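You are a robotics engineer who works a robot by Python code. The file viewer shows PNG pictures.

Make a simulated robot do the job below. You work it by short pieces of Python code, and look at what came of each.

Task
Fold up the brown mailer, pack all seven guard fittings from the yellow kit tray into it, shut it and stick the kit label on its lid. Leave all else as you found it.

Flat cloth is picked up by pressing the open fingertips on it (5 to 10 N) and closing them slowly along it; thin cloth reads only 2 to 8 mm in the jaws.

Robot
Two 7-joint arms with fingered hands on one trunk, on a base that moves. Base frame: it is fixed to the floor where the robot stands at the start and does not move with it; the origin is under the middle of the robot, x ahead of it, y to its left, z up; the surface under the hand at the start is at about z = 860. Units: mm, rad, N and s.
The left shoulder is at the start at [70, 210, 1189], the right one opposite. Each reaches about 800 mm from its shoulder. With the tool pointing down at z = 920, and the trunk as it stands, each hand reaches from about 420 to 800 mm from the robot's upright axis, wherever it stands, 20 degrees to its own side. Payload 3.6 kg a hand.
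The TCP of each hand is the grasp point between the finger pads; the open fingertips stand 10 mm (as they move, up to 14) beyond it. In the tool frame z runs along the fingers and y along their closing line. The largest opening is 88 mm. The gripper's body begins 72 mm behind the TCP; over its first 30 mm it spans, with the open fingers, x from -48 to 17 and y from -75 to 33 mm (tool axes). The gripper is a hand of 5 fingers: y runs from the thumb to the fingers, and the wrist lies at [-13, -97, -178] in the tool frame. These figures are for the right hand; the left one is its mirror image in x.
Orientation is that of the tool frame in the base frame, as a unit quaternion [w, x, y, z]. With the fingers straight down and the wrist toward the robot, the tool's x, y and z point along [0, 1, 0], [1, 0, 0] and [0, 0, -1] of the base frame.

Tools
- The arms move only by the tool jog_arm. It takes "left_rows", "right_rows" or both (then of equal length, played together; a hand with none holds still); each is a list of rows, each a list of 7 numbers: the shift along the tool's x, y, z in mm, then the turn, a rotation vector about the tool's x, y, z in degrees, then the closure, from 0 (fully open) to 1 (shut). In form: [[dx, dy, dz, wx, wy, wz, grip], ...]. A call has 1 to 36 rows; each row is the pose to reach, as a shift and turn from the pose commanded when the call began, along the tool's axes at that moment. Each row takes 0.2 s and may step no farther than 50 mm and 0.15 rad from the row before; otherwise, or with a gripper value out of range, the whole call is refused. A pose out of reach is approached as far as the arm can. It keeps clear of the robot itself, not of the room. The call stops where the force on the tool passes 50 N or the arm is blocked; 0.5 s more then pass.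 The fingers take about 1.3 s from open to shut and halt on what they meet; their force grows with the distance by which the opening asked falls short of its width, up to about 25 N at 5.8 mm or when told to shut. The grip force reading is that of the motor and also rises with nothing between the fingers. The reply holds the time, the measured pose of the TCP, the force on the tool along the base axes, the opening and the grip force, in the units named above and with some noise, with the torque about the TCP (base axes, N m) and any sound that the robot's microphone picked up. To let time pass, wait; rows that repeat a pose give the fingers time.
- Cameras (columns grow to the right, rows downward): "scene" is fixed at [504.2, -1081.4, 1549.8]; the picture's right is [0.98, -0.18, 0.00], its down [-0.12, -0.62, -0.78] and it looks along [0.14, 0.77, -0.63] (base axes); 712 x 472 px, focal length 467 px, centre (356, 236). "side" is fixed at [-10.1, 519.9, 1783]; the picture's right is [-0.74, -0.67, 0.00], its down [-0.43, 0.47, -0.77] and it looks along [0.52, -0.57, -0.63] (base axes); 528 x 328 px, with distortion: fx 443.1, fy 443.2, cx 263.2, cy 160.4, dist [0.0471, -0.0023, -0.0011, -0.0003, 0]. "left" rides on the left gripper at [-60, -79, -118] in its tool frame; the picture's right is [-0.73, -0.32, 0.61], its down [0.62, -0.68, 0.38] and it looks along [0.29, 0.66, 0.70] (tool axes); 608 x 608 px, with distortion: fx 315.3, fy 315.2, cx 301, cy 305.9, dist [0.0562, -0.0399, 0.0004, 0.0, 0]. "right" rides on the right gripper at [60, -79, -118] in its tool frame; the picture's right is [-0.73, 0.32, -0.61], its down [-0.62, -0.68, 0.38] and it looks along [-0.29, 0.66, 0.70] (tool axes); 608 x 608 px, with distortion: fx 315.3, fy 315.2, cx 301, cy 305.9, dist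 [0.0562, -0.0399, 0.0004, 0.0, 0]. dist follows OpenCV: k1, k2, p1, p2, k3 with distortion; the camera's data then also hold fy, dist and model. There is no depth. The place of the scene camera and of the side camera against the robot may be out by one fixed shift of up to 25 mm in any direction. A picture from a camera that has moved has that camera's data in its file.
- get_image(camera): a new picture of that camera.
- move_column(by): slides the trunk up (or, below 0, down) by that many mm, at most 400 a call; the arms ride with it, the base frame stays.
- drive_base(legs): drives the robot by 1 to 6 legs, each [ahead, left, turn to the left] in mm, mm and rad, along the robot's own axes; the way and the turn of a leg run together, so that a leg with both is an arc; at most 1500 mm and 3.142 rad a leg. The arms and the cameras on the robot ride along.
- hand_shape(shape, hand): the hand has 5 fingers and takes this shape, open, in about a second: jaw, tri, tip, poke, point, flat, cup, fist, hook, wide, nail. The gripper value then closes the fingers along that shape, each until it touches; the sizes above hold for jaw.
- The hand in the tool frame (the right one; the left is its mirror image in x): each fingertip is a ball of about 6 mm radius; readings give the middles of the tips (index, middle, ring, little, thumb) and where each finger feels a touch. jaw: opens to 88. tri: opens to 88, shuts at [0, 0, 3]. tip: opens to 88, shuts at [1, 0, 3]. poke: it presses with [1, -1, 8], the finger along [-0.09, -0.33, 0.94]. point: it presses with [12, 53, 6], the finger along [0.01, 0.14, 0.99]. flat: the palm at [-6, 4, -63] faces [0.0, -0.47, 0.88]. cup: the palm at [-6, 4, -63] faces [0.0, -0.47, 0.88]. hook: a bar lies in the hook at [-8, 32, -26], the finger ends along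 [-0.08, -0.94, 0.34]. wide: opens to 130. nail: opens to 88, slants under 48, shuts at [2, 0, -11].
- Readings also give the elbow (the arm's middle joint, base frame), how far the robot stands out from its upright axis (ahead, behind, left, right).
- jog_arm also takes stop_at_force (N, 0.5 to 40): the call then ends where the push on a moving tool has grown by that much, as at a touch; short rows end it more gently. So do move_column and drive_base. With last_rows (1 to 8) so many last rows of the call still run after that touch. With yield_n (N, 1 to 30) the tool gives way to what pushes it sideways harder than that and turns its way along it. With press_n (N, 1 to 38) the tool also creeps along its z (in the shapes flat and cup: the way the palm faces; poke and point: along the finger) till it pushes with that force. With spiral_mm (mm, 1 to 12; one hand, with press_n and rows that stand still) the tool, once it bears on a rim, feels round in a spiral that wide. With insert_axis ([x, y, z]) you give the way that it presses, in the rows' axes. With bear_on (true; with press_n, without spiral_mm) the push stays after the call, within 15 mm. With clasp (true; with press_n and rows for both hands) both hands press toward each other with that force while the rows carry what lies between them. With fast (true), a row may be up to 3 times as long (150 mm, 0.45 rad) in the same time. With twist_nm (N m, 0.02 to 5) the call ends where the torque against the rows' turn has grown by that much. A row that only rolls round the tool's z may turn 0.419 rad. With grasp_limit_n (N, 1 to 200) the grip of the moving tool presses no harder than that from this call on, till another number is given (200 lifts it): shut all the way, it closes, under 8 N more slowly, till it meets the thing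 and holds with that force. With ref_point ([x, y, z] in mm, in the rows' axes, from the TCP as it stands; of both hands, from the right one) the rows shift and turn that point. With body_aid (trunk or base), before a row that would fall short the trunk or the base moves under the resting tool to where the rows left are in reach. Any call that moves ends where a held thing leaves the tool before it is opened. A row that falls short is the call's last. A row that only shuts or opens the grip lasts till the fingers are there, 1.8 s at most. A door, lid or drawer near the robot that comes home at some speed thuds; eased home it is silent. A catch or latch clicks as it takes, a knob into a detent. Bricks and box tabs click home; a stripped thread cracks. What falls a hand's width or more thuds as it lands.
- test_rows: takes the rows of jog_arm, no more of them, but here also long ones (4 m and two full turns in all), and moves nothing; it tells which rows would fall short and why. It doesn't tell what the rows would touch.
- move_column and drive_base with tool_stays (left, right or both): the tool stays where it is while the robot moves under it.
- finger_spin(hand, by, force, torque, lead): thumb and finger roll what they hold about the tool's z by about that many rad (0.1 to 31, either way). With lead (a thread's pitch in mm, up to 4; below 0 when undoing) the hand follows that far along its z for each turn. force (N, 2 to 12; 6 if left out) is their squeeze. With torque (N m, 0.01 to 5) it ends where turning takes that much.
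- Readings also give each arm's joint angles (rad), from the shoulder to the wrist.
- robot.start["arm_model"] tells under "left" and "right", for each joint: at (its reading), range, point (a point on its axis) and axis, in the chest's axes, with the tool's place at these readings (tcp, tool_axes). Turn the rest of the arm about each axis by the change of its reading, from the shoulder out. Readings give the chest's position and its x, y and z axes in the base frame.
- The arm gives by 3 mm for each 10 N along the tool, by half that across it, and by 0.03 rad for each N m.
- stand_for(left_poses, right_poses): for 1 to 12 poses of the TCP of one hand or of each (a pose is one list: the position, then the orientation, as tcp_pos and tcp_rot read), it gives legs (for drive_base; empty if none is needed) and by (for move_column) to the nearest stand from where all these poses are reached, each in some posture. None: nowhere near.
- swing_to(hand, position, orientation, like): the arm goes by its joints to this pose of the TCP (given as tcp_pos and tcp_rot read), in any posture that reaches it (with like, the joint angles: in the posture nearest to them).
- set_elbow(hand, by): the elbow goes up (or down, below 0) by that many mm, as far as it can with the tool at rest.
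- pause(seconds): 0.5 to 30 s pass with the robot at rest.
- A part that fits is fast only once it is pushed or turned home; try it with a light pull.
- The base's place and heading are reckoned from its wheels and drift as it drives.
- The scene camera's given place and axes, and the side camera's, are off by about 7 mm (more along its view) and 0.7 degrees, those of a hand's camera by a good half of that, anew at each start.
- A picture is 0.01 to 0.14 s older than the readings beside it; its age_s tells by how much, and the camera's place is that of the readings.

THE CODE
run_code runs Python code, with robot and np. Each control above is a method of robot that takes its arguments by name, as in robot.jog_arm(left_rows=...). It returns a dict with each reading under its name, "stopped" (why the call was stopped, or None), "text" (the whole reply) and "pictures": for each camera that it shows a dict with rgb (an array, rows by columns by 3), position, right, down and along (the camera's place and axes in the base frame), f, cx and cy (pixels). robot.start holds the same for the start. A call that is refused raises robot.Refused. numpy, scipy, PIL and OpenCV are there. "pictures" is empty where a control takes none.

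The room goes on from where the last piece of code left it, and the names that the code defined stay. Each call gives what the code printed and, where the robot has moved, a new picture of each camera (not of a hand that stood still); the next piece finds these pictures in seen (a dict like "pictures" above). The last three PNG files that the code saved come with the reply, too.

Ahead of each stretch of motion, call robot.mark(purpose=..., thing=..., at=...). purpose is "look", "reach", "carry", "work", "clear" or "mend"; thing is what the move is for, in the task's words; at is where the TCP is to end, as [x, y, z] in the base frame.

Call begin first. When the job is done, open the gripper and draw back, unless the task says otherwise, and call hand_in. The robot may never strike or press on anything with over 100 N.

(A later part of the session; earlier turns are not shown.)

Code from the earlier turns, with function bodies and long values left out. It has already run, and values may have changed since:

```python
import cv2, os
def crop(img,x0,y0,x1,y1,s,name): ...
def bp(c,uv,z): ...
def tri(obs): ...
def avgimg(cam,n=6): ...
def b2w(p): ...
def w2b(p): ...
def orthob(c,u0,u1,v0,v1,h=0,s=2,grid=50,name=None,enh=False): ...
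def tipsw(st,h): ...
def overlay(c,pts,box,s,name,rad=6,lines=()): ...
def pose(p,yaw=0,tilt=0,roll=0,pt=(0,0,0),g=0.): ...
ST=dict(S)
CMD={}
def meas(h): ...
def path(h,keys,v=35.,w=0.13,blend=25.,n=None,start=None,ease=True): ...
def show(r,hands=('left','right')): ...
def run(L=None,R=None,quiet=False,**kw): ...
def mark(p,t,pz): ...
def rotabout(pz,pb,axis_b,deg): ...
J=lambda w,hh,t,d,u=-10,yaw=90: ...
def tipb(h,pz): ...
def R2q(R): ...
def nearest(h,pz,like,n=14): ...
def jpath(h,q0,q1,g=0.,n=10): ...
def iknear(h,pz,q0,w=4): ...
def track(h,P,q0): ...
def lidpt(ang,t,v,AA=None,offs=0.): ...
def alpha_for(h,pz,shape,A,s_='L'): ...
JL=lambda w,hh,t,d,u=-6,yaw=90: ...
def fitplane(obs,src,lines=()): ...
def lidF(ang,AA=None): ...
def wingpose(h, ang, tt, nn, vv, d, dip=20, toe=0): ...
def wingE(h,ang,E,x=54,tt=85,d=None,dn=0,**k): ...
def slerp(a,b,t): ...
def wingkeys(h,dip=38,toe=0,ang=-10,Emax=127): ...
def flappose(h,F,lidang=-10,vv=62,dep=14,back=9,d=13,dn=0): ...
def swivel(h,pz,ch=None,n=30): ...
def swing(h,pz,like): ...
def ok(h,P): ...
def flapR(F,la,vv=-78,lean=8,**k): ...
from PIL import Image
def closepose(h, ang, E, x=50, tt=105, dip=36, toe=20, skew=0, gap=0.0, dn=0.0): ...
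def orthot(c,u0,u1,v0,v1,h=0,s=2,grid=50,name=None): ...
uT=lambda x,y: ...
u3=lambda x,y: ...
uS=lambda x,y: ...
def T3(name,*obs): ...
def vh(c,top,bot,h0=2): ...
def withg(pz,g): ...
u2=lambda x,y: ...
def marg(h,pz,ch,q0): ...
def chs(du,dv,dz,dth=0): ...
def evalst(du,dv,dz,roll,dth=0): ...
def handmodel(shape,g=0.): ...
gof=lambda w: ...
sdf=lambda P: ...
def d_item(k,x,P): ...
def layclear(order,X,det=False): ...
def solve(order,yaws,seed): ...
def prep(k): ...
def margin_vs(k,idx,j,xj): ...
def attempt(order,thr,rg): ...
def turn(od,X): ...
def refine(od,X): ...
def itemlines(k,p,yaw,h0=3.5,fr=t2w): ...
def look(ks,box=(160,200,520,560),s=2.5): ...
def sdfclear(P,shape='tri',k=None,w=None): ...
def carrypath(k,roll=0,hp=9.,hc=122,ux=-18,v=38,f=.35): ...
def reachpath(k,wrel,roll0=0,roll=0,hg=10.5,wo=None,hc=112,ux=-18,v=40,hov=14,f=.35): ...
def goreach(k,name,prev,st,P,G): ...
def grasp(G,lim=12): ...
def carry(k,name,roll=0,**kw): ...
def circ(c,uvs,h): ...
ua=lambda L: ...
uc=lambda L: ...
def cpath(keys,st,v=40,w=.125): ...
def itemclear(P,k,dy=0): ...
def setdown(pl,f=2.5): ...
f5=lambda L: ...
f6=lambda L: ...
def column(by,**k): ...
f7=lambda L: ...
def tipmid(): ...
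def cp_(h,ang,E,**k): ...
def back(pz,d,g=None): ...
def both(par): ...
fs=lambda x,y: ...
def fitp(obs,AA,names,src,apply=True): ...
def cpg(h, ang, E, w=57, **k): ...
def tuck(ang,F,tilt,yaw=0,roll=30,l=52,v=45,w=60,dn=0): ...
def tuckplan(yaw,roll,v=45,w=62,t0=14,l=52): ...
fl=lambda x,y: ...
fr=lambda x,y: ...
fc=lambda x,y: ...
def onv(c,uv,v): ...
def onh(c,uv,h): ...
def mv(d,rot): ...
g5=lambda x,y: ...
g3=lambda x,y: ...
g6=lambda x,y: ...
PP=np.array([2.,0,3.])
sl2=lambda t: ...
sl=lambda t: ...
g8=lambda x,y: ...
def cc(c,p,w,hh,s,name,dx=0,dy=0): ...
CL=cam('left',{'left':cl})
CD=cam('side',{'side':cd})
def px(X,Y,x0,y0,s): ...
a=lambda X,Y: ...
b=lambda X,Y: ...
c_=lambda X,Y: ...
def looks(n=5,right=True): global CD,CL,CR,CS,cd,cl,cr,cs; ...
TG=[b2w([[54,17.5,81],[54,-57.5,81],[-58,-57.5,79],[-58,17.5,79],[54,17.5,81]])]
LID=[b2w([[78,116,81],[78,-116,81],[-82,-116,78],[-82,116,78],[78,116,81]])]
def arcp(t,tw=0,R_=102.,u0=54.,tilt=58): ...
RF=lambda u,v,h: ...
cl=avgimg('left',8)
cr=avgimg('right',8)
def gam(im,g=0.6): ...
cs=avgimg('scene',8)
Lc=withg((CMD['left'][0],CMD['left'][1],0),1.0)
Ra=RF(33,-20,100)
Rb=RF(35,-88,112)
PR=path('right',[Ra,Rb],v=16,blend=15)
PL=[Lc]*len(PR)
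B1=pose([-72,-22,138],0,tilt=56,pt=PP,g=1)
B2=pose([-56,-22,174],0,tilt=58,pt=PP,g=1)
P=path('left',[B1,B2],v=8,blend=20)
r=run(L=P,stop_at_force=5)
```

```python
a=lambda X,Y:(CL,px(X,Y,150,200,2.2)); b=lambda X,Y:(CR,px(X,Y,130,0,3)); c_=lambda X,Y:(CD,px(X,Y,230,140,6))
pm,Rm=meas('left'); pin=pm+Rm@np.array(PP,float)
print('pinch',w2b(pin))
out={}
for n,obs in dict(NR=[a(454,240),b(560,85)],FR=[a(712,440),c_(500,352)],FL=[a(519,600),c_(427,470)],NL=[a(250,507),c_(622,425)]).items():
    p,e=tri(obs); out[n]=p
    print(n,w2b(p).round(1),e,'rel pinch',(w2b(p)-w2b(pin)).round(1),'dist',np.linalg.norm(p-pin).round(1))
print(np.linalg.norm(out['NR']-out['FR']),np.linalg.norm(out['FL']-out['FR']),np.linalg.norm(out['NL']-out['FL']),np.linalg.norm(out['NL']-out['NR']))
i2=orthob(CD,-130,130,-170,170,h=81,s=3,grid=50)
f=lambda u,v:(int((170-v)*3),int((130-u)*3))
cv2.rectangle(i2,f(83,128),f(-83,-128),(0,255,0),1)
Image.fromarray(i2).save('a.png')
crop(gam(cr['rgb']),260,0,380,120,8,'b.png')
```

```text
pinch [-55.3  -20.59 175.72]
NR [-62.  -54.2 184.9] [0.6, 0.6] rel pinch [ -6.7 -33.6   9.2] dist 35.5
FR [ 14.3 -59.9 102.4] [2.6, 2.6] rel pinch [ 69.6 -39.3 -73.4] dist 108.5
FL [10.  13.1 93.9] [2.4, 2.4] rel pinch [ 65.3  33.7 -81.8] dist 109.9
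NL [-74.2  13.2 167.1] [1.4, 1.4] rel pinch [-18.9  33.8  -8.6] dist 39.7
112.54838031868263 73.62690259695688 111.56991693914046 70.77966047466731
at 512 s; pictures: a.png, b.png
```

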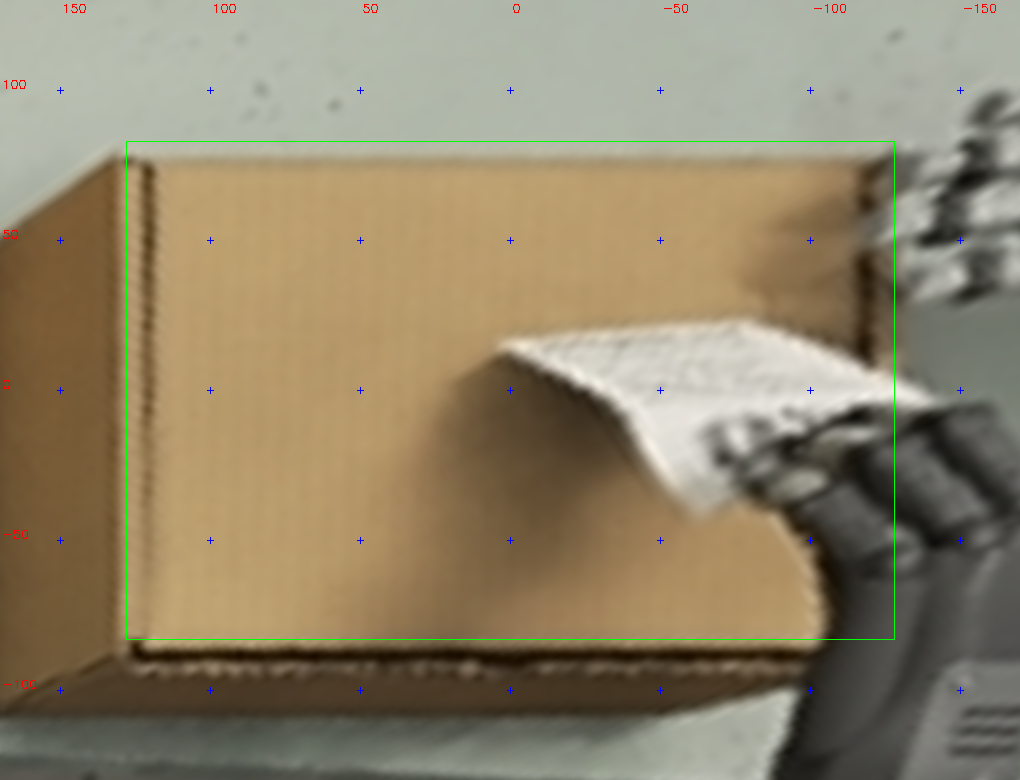

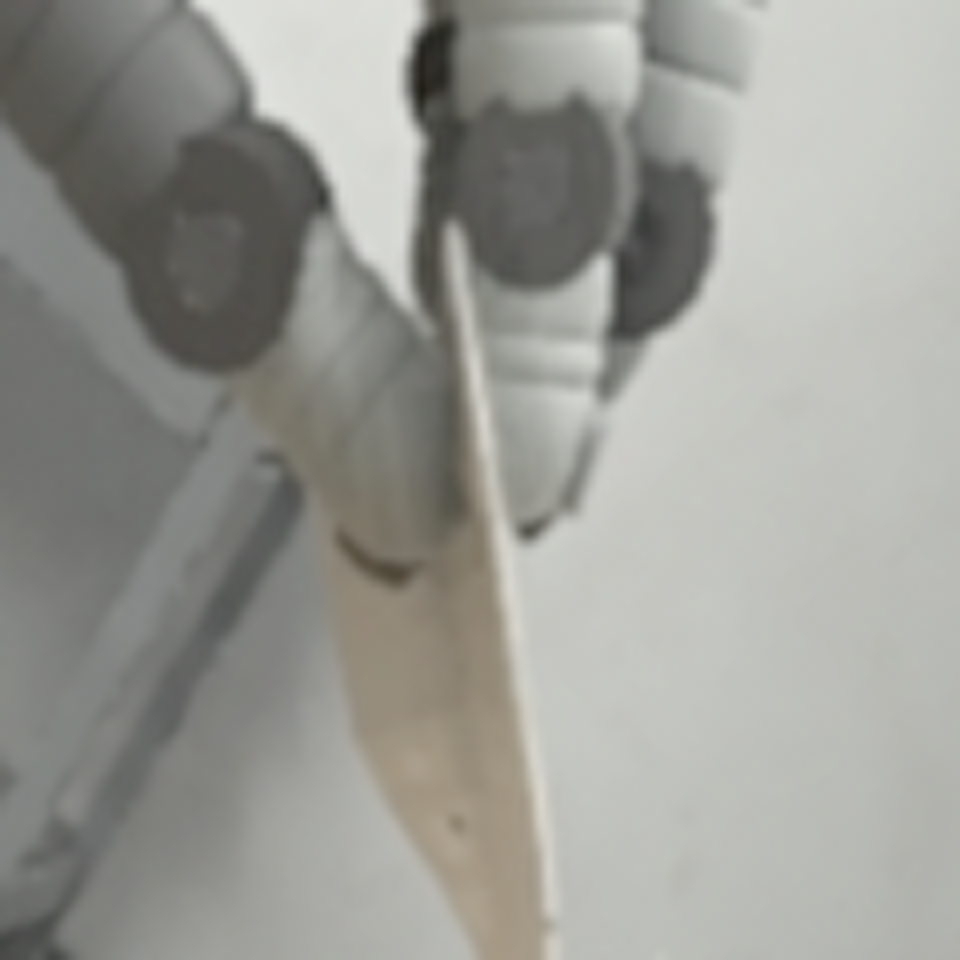

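```python
def arcq(t,tw=0,R_=103.,u0=52.,tilt=58):
    t=np.radians(t); p=[u0-R_*np.cos(t)-1.0,-20.5,81+R_*np.sin(t)-2]
    return rotabout(pose(p,0,tilt=tilt,pt=PP,g=1),p,[0.66,0,-0.75],tw)
H2=rotabout(pose([-20,-20.5,172],0,tilt=58,pt=PP,g=1),[-20,-20.5,172],[0.66,0,-0.75],5)
L1=pose([-45,-21,112],0,tilt=57,pt=PP,g=1); L2=pose([-47.5,-21,103],0,tilt=55,pt=PP,g=1)
keys=[H2,arcq(48,5),arcq(42,4),arcq(35,3),arcq(27,1),L1,L2]
PL=path('left',keys,v=9,blend=10)
R1=RF(27,-14,96)
PR=path('right',[RF(32,-45,112),R1],v=16,blend=25)
PR=[(CMD['right'][0],CMD['right'][1],0.)]*(len(PL)-len(PR)+2)+PR
print(len(PL),len(PR),ok('left',PL),ok('right',PR))
mark('carry','kit label',L2)
r=run(L=PL,R=PR)
TG=[b2w([[52,17.5,81],[52,-57.5,81],[-60,-57.5,79],[-60,17.5,79],[52,17.5,81]])]
LID=[b2w([[76,116,81],[76,-116,81],[-84,-116,78],[-84,116,78],[76,116,81]])]
looks()
overlay(CL,[],(150,150,608,558),2.2,'a.png',lines=TG+LID)
overlay(CR,[],(150,30,470,360),3,'b.png',lines=TG+LID)
_=overlay(CD,[],(230,140,390,290),6,'c.png',lines=TG+LID)
```

```text
14 16 True True
t 515.4 stopped: None
left tcp [-50.18 -20.92 105.2 ] err [-0.22  2.08  0.48] 0.5 F [-0.48  0.79  0.1 ] w 0.2 gf 8.5 elb [-394.  251.  139.] q [-0.23  0.22 -1.    1.94  1.48  1.06 -1.62]
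right tcp [ 10.8  -95.29  65.3 ] err [ 1.69 -0.35  5.29] 0.2 F [-0.25 -0.26  0.1 ] w 80.7 gf 0.0 elb [-116. -401.  404.] q [ 1.5   0.68 -2.24  1.66 -0.27  0.43  1.44]
  > left_touch: [[-6.3, -0.8, 3.0], [8.5, -2.7, 3.5], [22.2, -5.5, 0.0], -, [-0.1, -1.9, 2.2]]
  > left joints allow a turn about the tool's z of: [1.571, -0.873]
  > right joints allow a turn about the tool's z of: [3.142, -4.887]
at 515 s; pictures: scene, right, left, side, a.png, b.png, c.png
```

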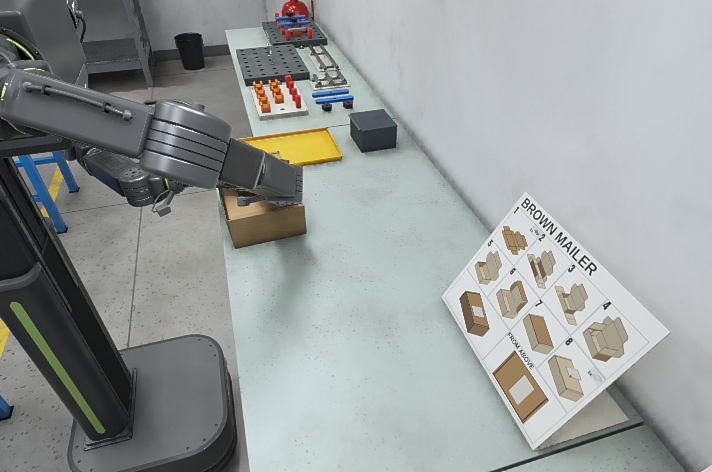

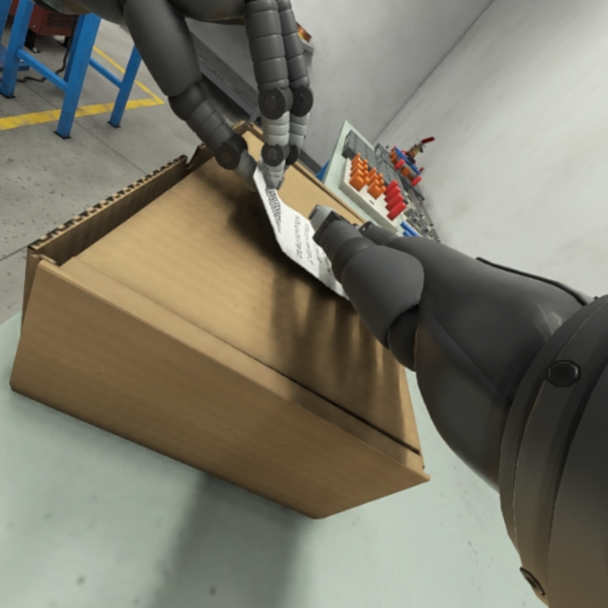

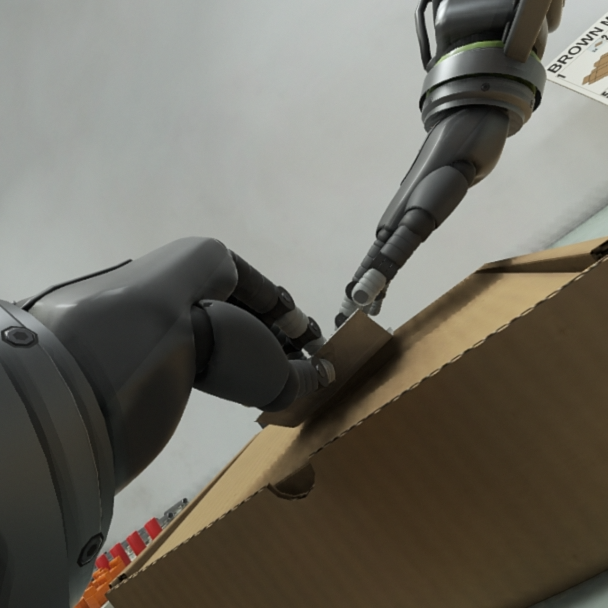

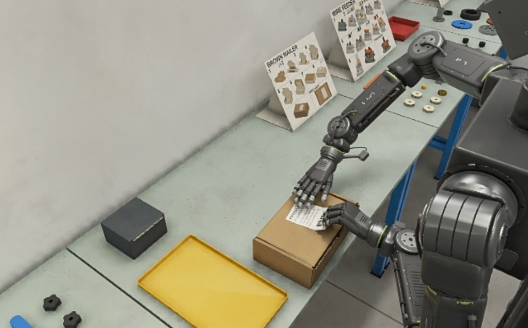

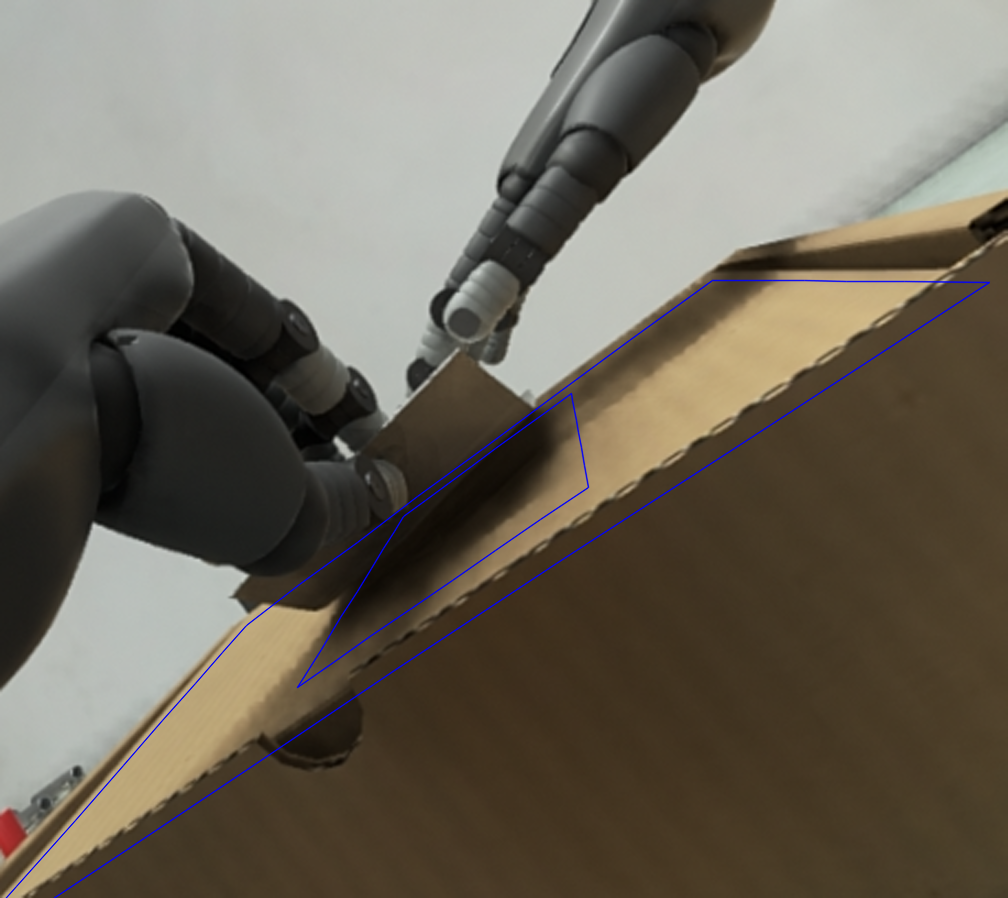

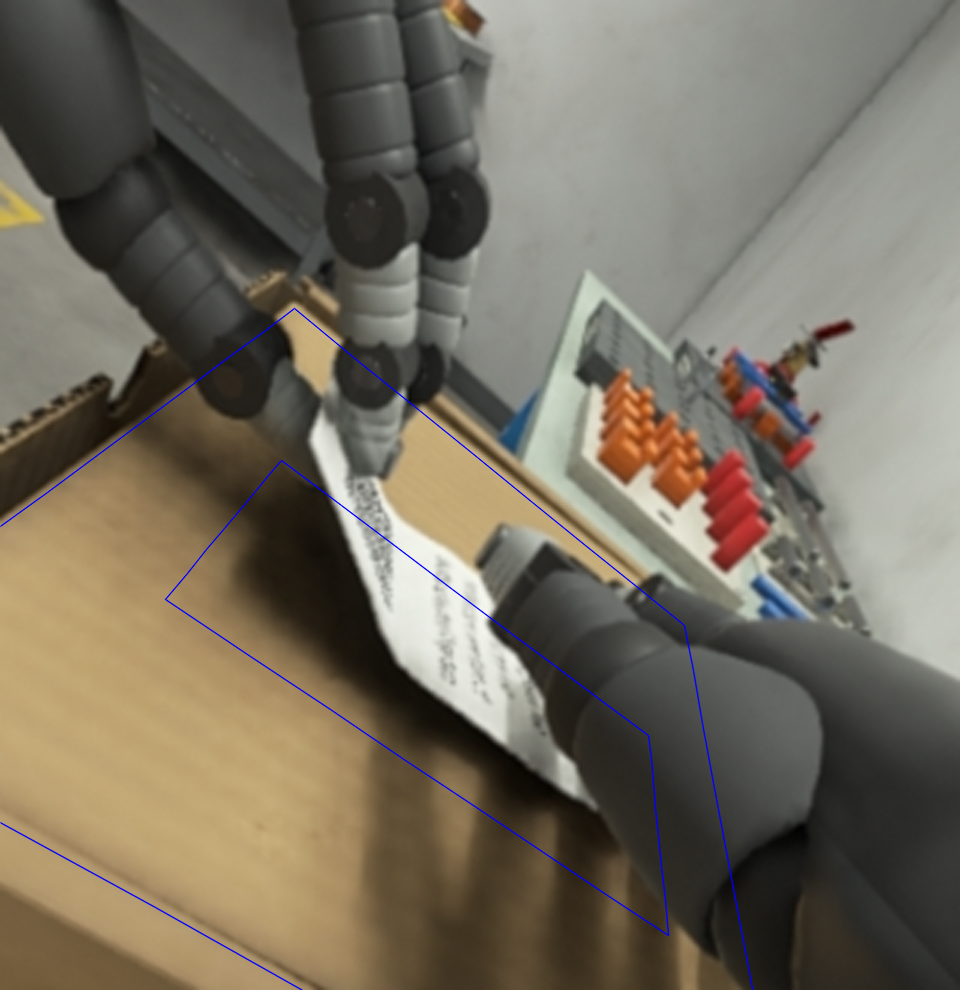

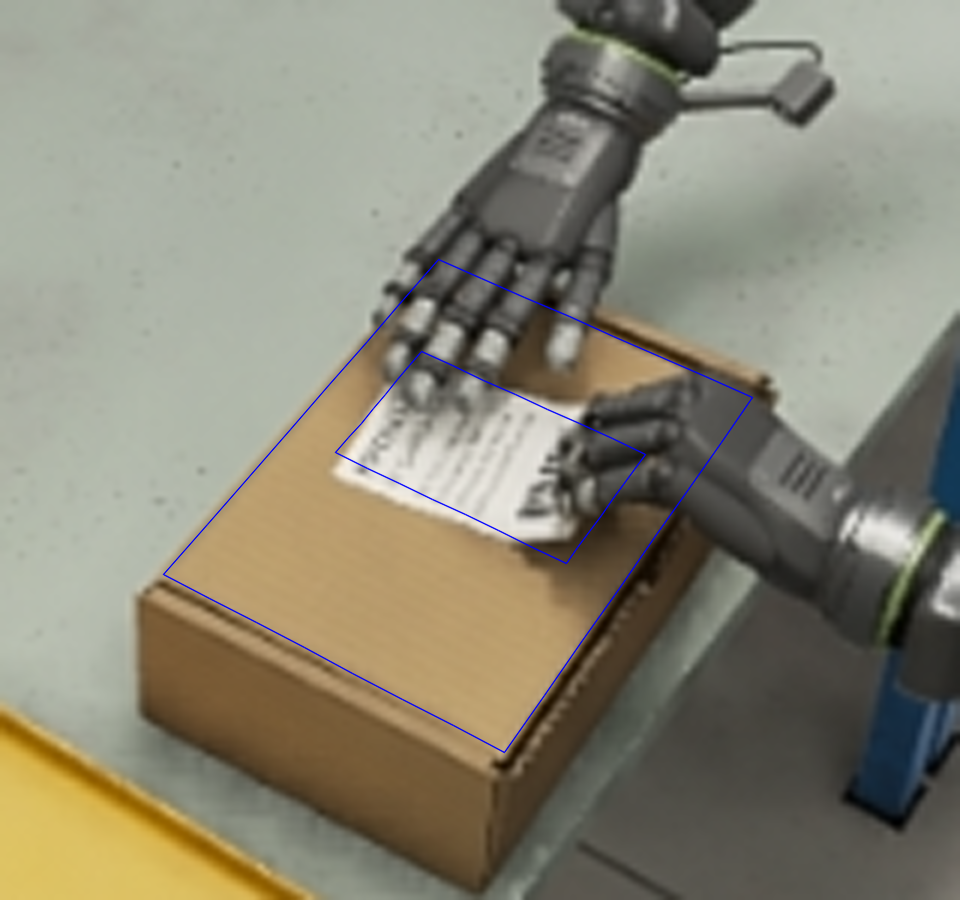

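```python
def lidview(name='a.png',s=4):
    i2=orthob(CD,-110,110,-140,140,h=80.5,s=s,grid=20)
    f=lambda u,v:(int((140-v)*s),int((110-u)*s))
    cv2.rectangle(i2,f(52,17.5),f(-60,-57.5),(0,255,0),1)
    Image.fromarray(i2).save(name)
lidview()
i2=orthob(CR,-110,110,-140,140,h=80.5,s=4,grid=20,name='b.png')
a=lambda X,Y:(CL,px(X,Y,150,150,2.2)); b=lambda X,Y:(CR,px(X,Y,150,30,3)); c_=lambda X,Y:(CD,px(X,Y,230,140,6))
for n,obs in dict(NR=[a(461,352),b(310,437)],NL=[a(232,596),c_(583,515)],KL=[a(318,610),c_(535,543)],KR=[a(548,418),b(398,660)]).items():
    p,e=tri(obs); print(n,w2b(p).round(1),e)
print('FL',w2b(bp(*c_(333,472),860+82)))
```

```text
NR [-54.7 -54.3 113.5] [1.0, 1.0]
NL [-63.6  13.3 103.9] [1.9, 1.9]
KL [-43.6  15.2  84.2] [3.4, 3.4]
KR [-23.8 -54.5  90.7] [2.5, 2.5]
FL [46.41 28.95 82.  ]
at 515 s; pictures: a.png, b.png
```

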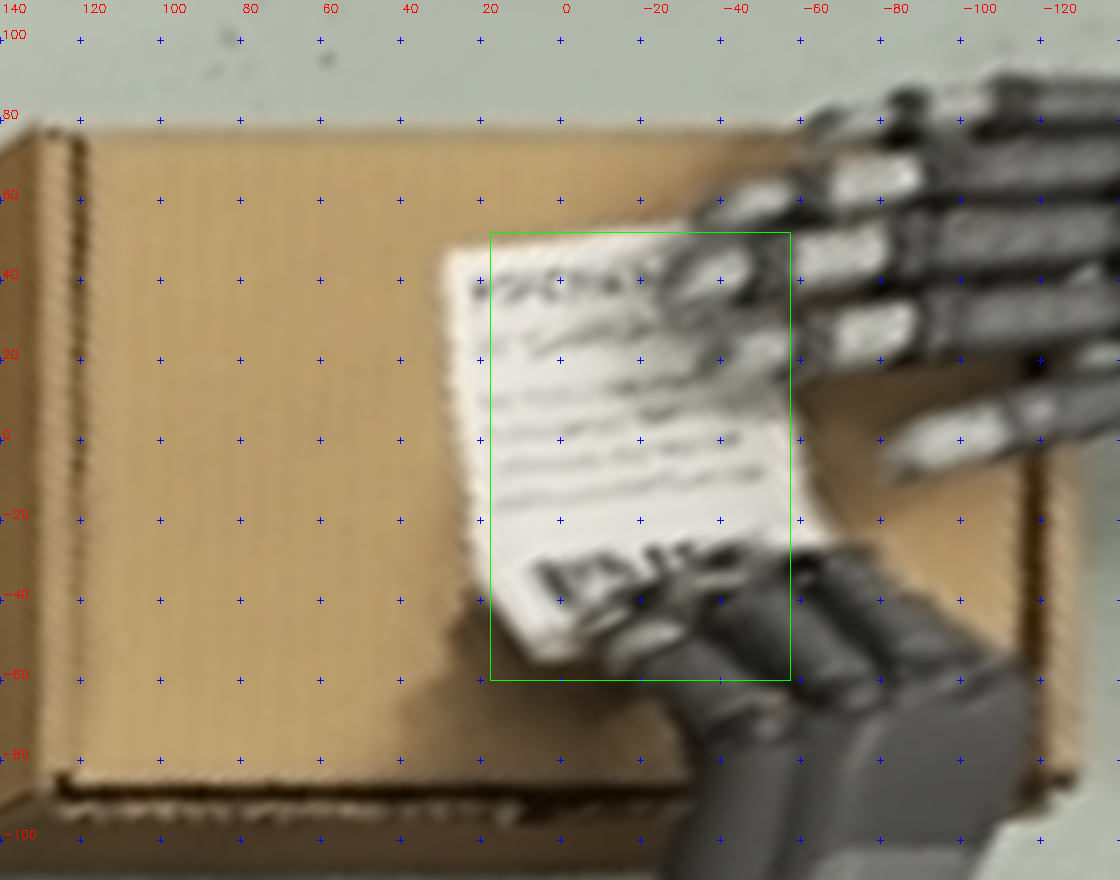

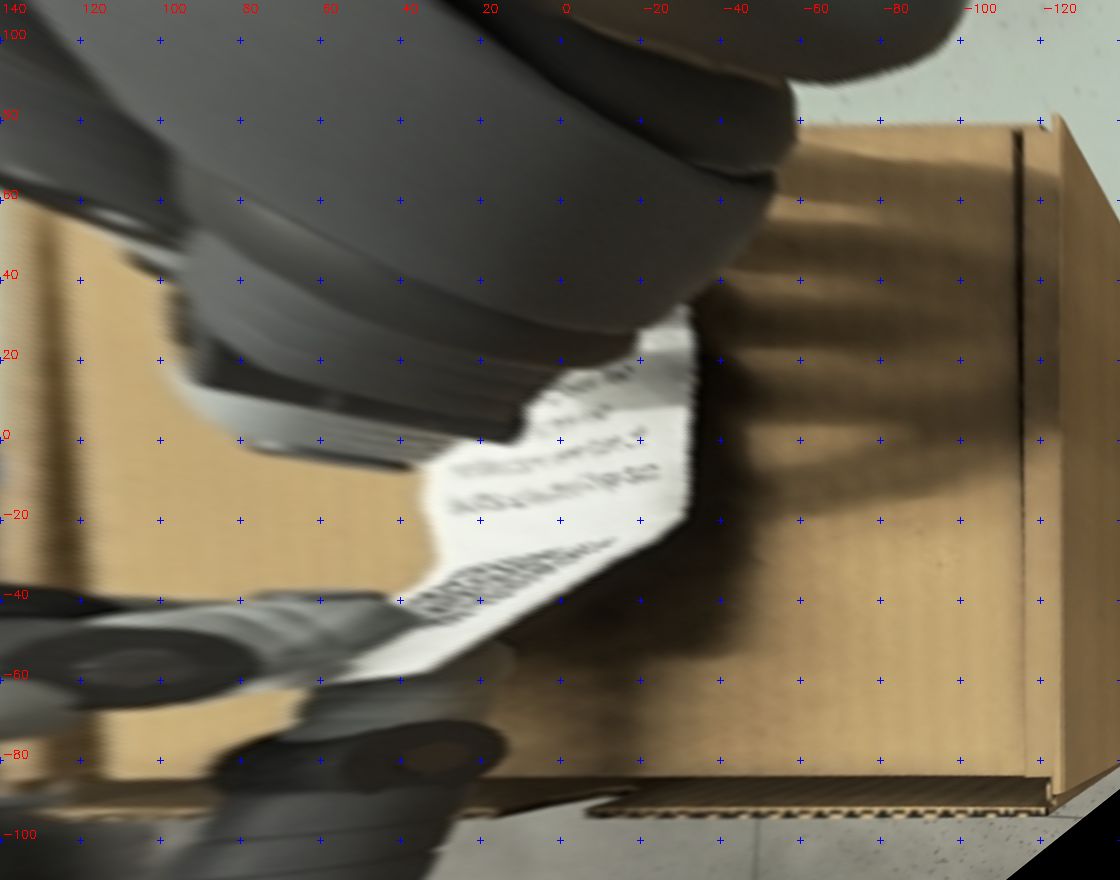

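```python
p0=[-47.5,-21,103.5]
L3=rotabout(pose(p0,0,tilt=55,pt=PP,g=1),p0,[0.72,0,-0.69],9)
PL=path('left',[L3],w=0.05)
print(len(PL),ok('left',PL))
mark('carry','kit label',L3)
r=run(L=PL)
looks(); lidview()
overlay(CL,[],(150,150,608,558),2.2,'c.png',lines=TG+LID)
_=overlay(CR,[],(150,30,470,360),3,'b.png',lines=TG+LID)
```

```text
5 True
t 516.8 stopped: None
left tcp [-50.   -20.44 104.8 ] err [ 0.17  2.46 -0.2 ] 0.1 F [0.33 0.76 0.1 ] w 0.2 gf 7.9 elb [-387.  269.  141.] q [-0.22  0.29 -1.    1.99  1.54  0.96 -1.74]
  > left_touch: [[-5.8, 0.0, 3.3], [8.4, -3.5, 3.3], -, -, [-0.1, -2.4, 2.6]]
  > left joints allow a turn about the tool's z of: [1.396, -1.047]
at 517 s; pictures: scene, left, side, a.png, c.png, b.png
```

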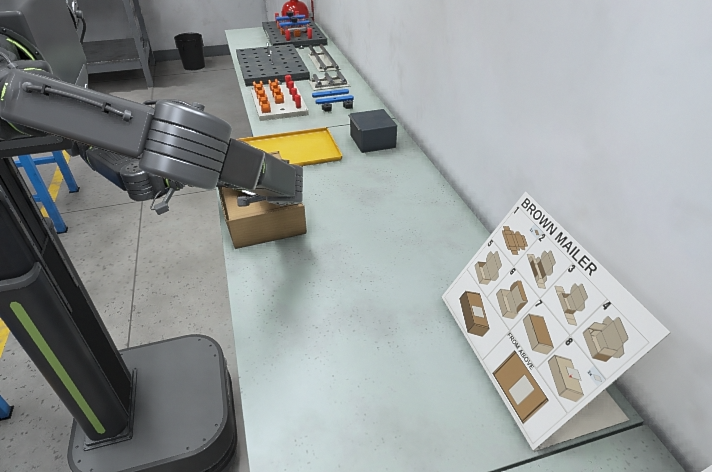

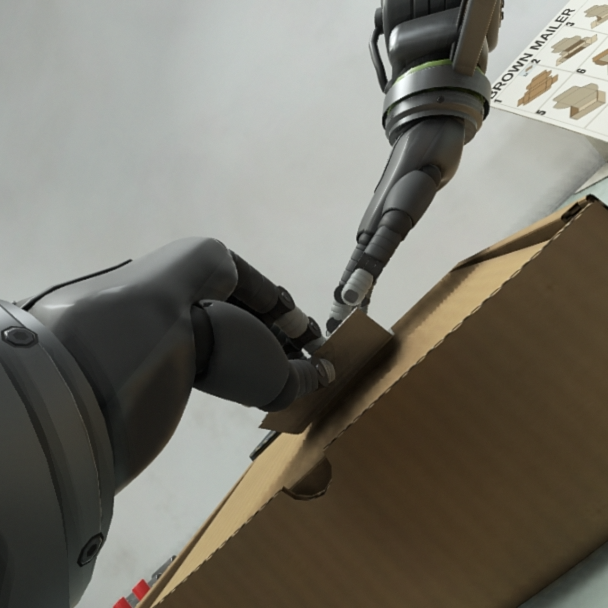

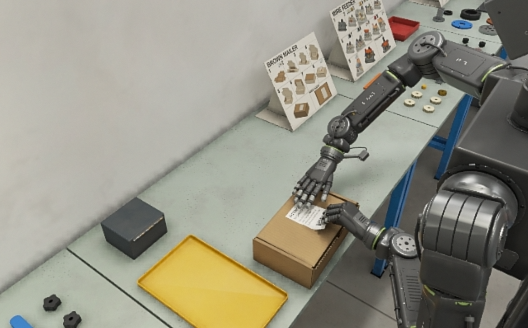

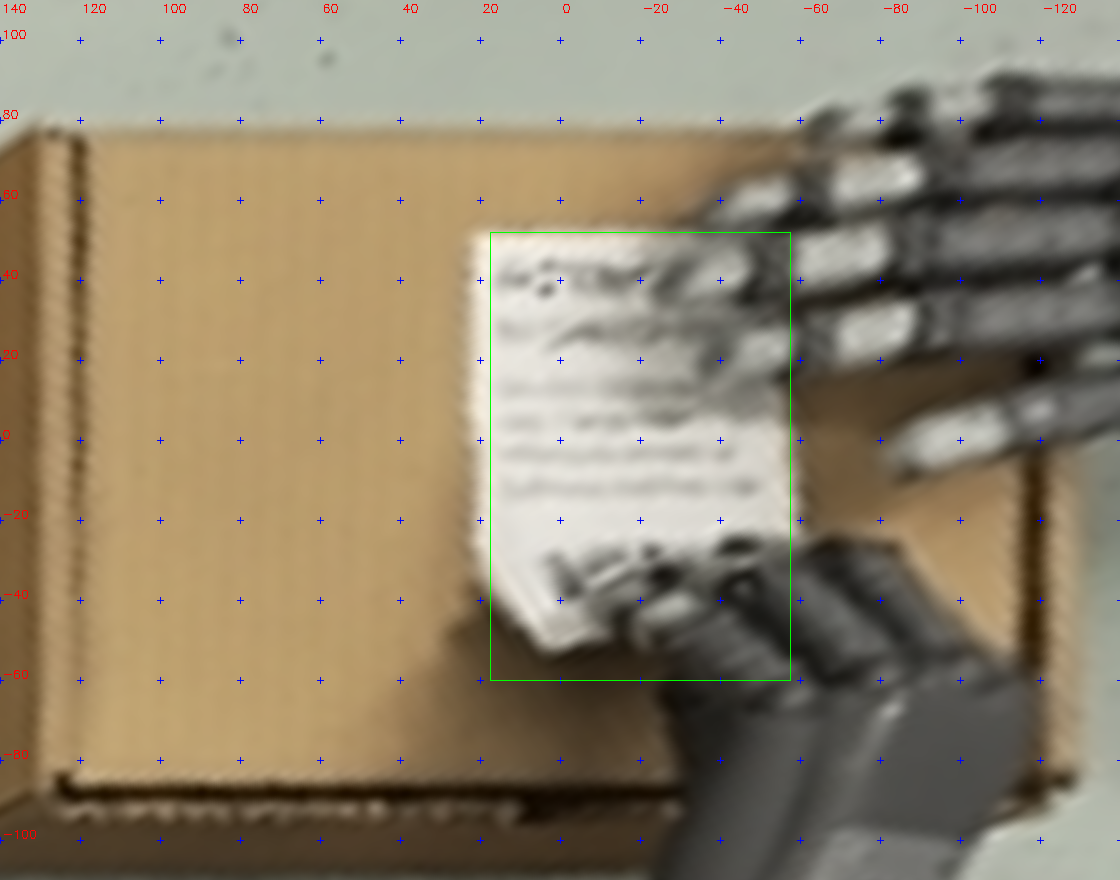

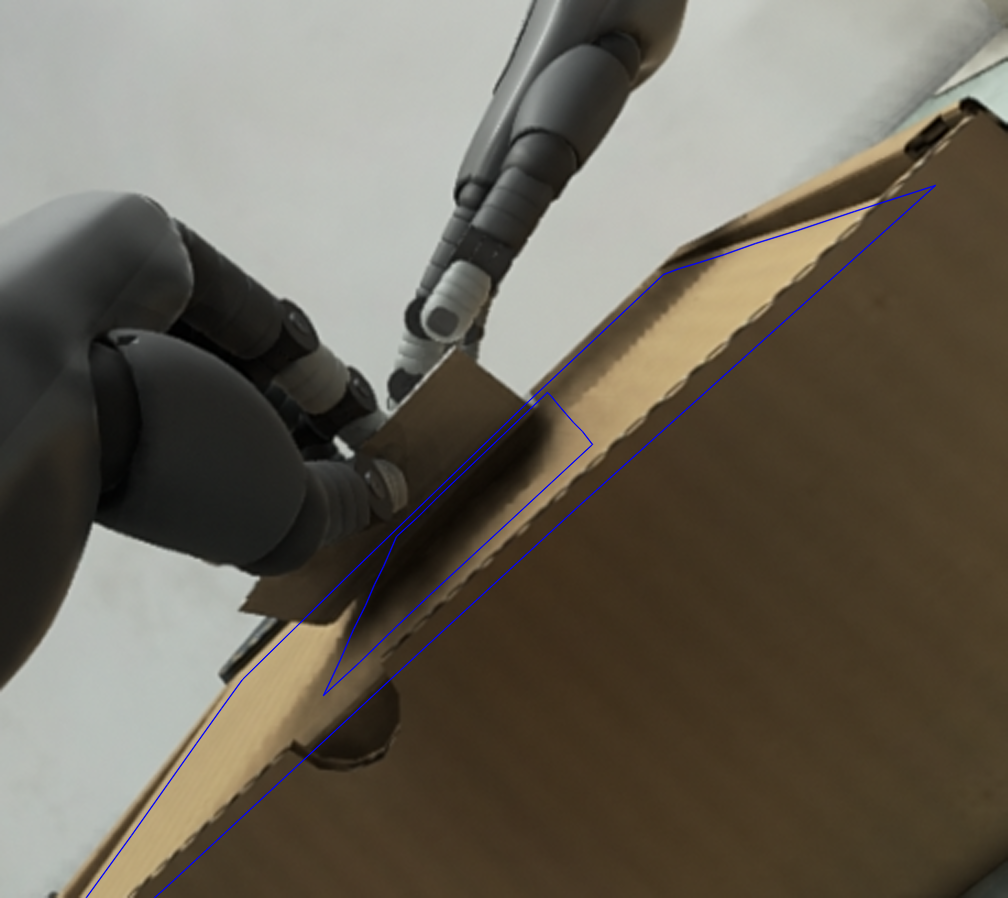

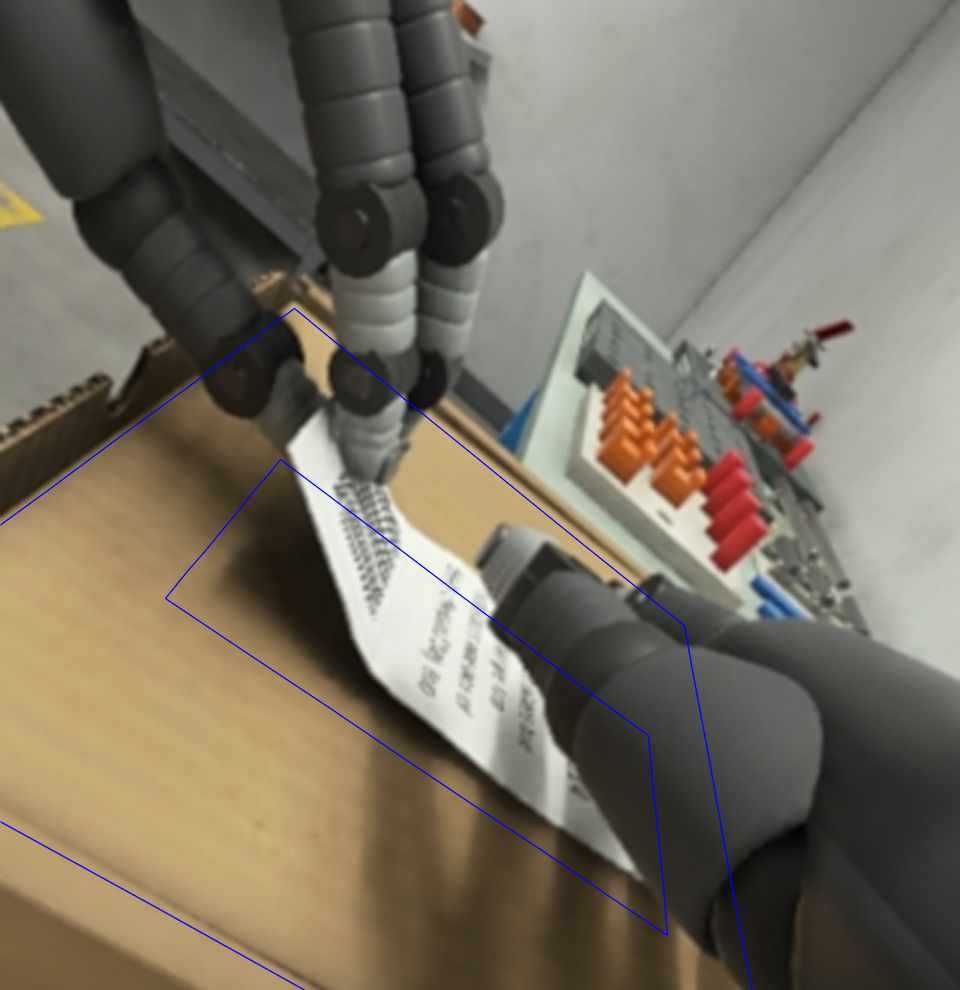

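```python
PR=path('right',[RF(26,-13,83)],v=5,ease=False)+path('right',[RF(26,-13,67)],v=1.8,ease=False,start=RF(26,-13,83))
mark('work','kit label',RF(26,-13,82))
r=run(R=PR,stop_at_force=11)
show(r,('left',))
ft=np.array(ST['right_fingertips']); pm,Rm=meas('right'); print(w2b(ft@Rm.T+pm).round(1)); print(ft)
looks(); lidview()
overlay(CL,[],(150,150,608,558),2.2,'c.png',lines=TG+LID)
_=overlay(CR,[],(0,30,470,400),2.2,'b.png',lines=TG+LID)
```

```text
t 519.7 stopped: stopped in row 12 (right hand): the force on the tool changed by as much as was asked; the commanded pose now lies on the row's line, as far along as the tool got
right tcp [  8.74 -93.63  43.7 ] err [0. 0. 0.] 0.0 F [-0.21  1.15  8.7 ] w 80.7 gf 0.1 elb [-125. -404.  382.] q [ 1.4   0.68 -2.17  1.59 -0.26  0.45  1.37]
  > left_touch: [[-6.1, -1.8, 2.8], [8.2, -2.7, 3.0], [20.9, -6.3, -0.3], -, [0.6, -2.7, 2.1]]
  > right_touch: [[9.7, 79.1, -15.1], [-8.3, 89.4, -12.5], [-27.5, 81.9, -16.4], -, -]
  > right joints allow a turn about the tool's z of: [3.142, -4.712]
  > stopped in row 12 (right hand): the force on the tool changed by as much as was asked; the commanded pose now lies on the row's line, as far along as the tool got
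t 519.7 stopped: stopped in row 12 (right hand): the force on the tool changed by as much as was asked; the commanded pose now lies on the row's line, as far along as the tool got
left tcp [-50.31 -20.49 104.9 ] err [-0.14  2.41 -0.1 ] 0.1 F [ 0.71 -1.23 -1.1 ] w 0.2 gf 8.1 elb [-387.  269.  141.] q [-0.21  0.28 -1.    1.98  1.54  0.96 -1.74]
  > left_touch: [[-6.1, -1.8, 2.8], [8.2, -2.7, 3.0], [20.9, -6.3, -0.3], -, [0.6, -2.7, 2.1]]
  > right_touch: [[9.7, 79.1, -15.1], [-8.3, 89.4, -12.5], [-27.5, 81.9, -16.4], -, -]
  > right joints allow a turn about the tool's z of: [3.142, -4.712]
  > stopped in row 12 (right hand): the force on the tool changed by as much as was asked; the commanded pose now lies on the row's line, as far along as the tool got
[[  6.9 -22.6  85.4]
 [ 26.2 -12.5  84.1]
 [ 43.4 -22.1  84.7]
 [ 62.  -45.1  87.3]
 [-18.  -56.5  97.9]]
[[  9.6  79.3 -20.2]
 [ -9.   90.2 -17.2]
 [-26.8  82.6 -21.3]
 [-46.6  62.9 -31.1]
 [ 33.   48.1 -40.3]]
at 520 s; pictures: scene, right, side, a.png, c.png, b.png
```

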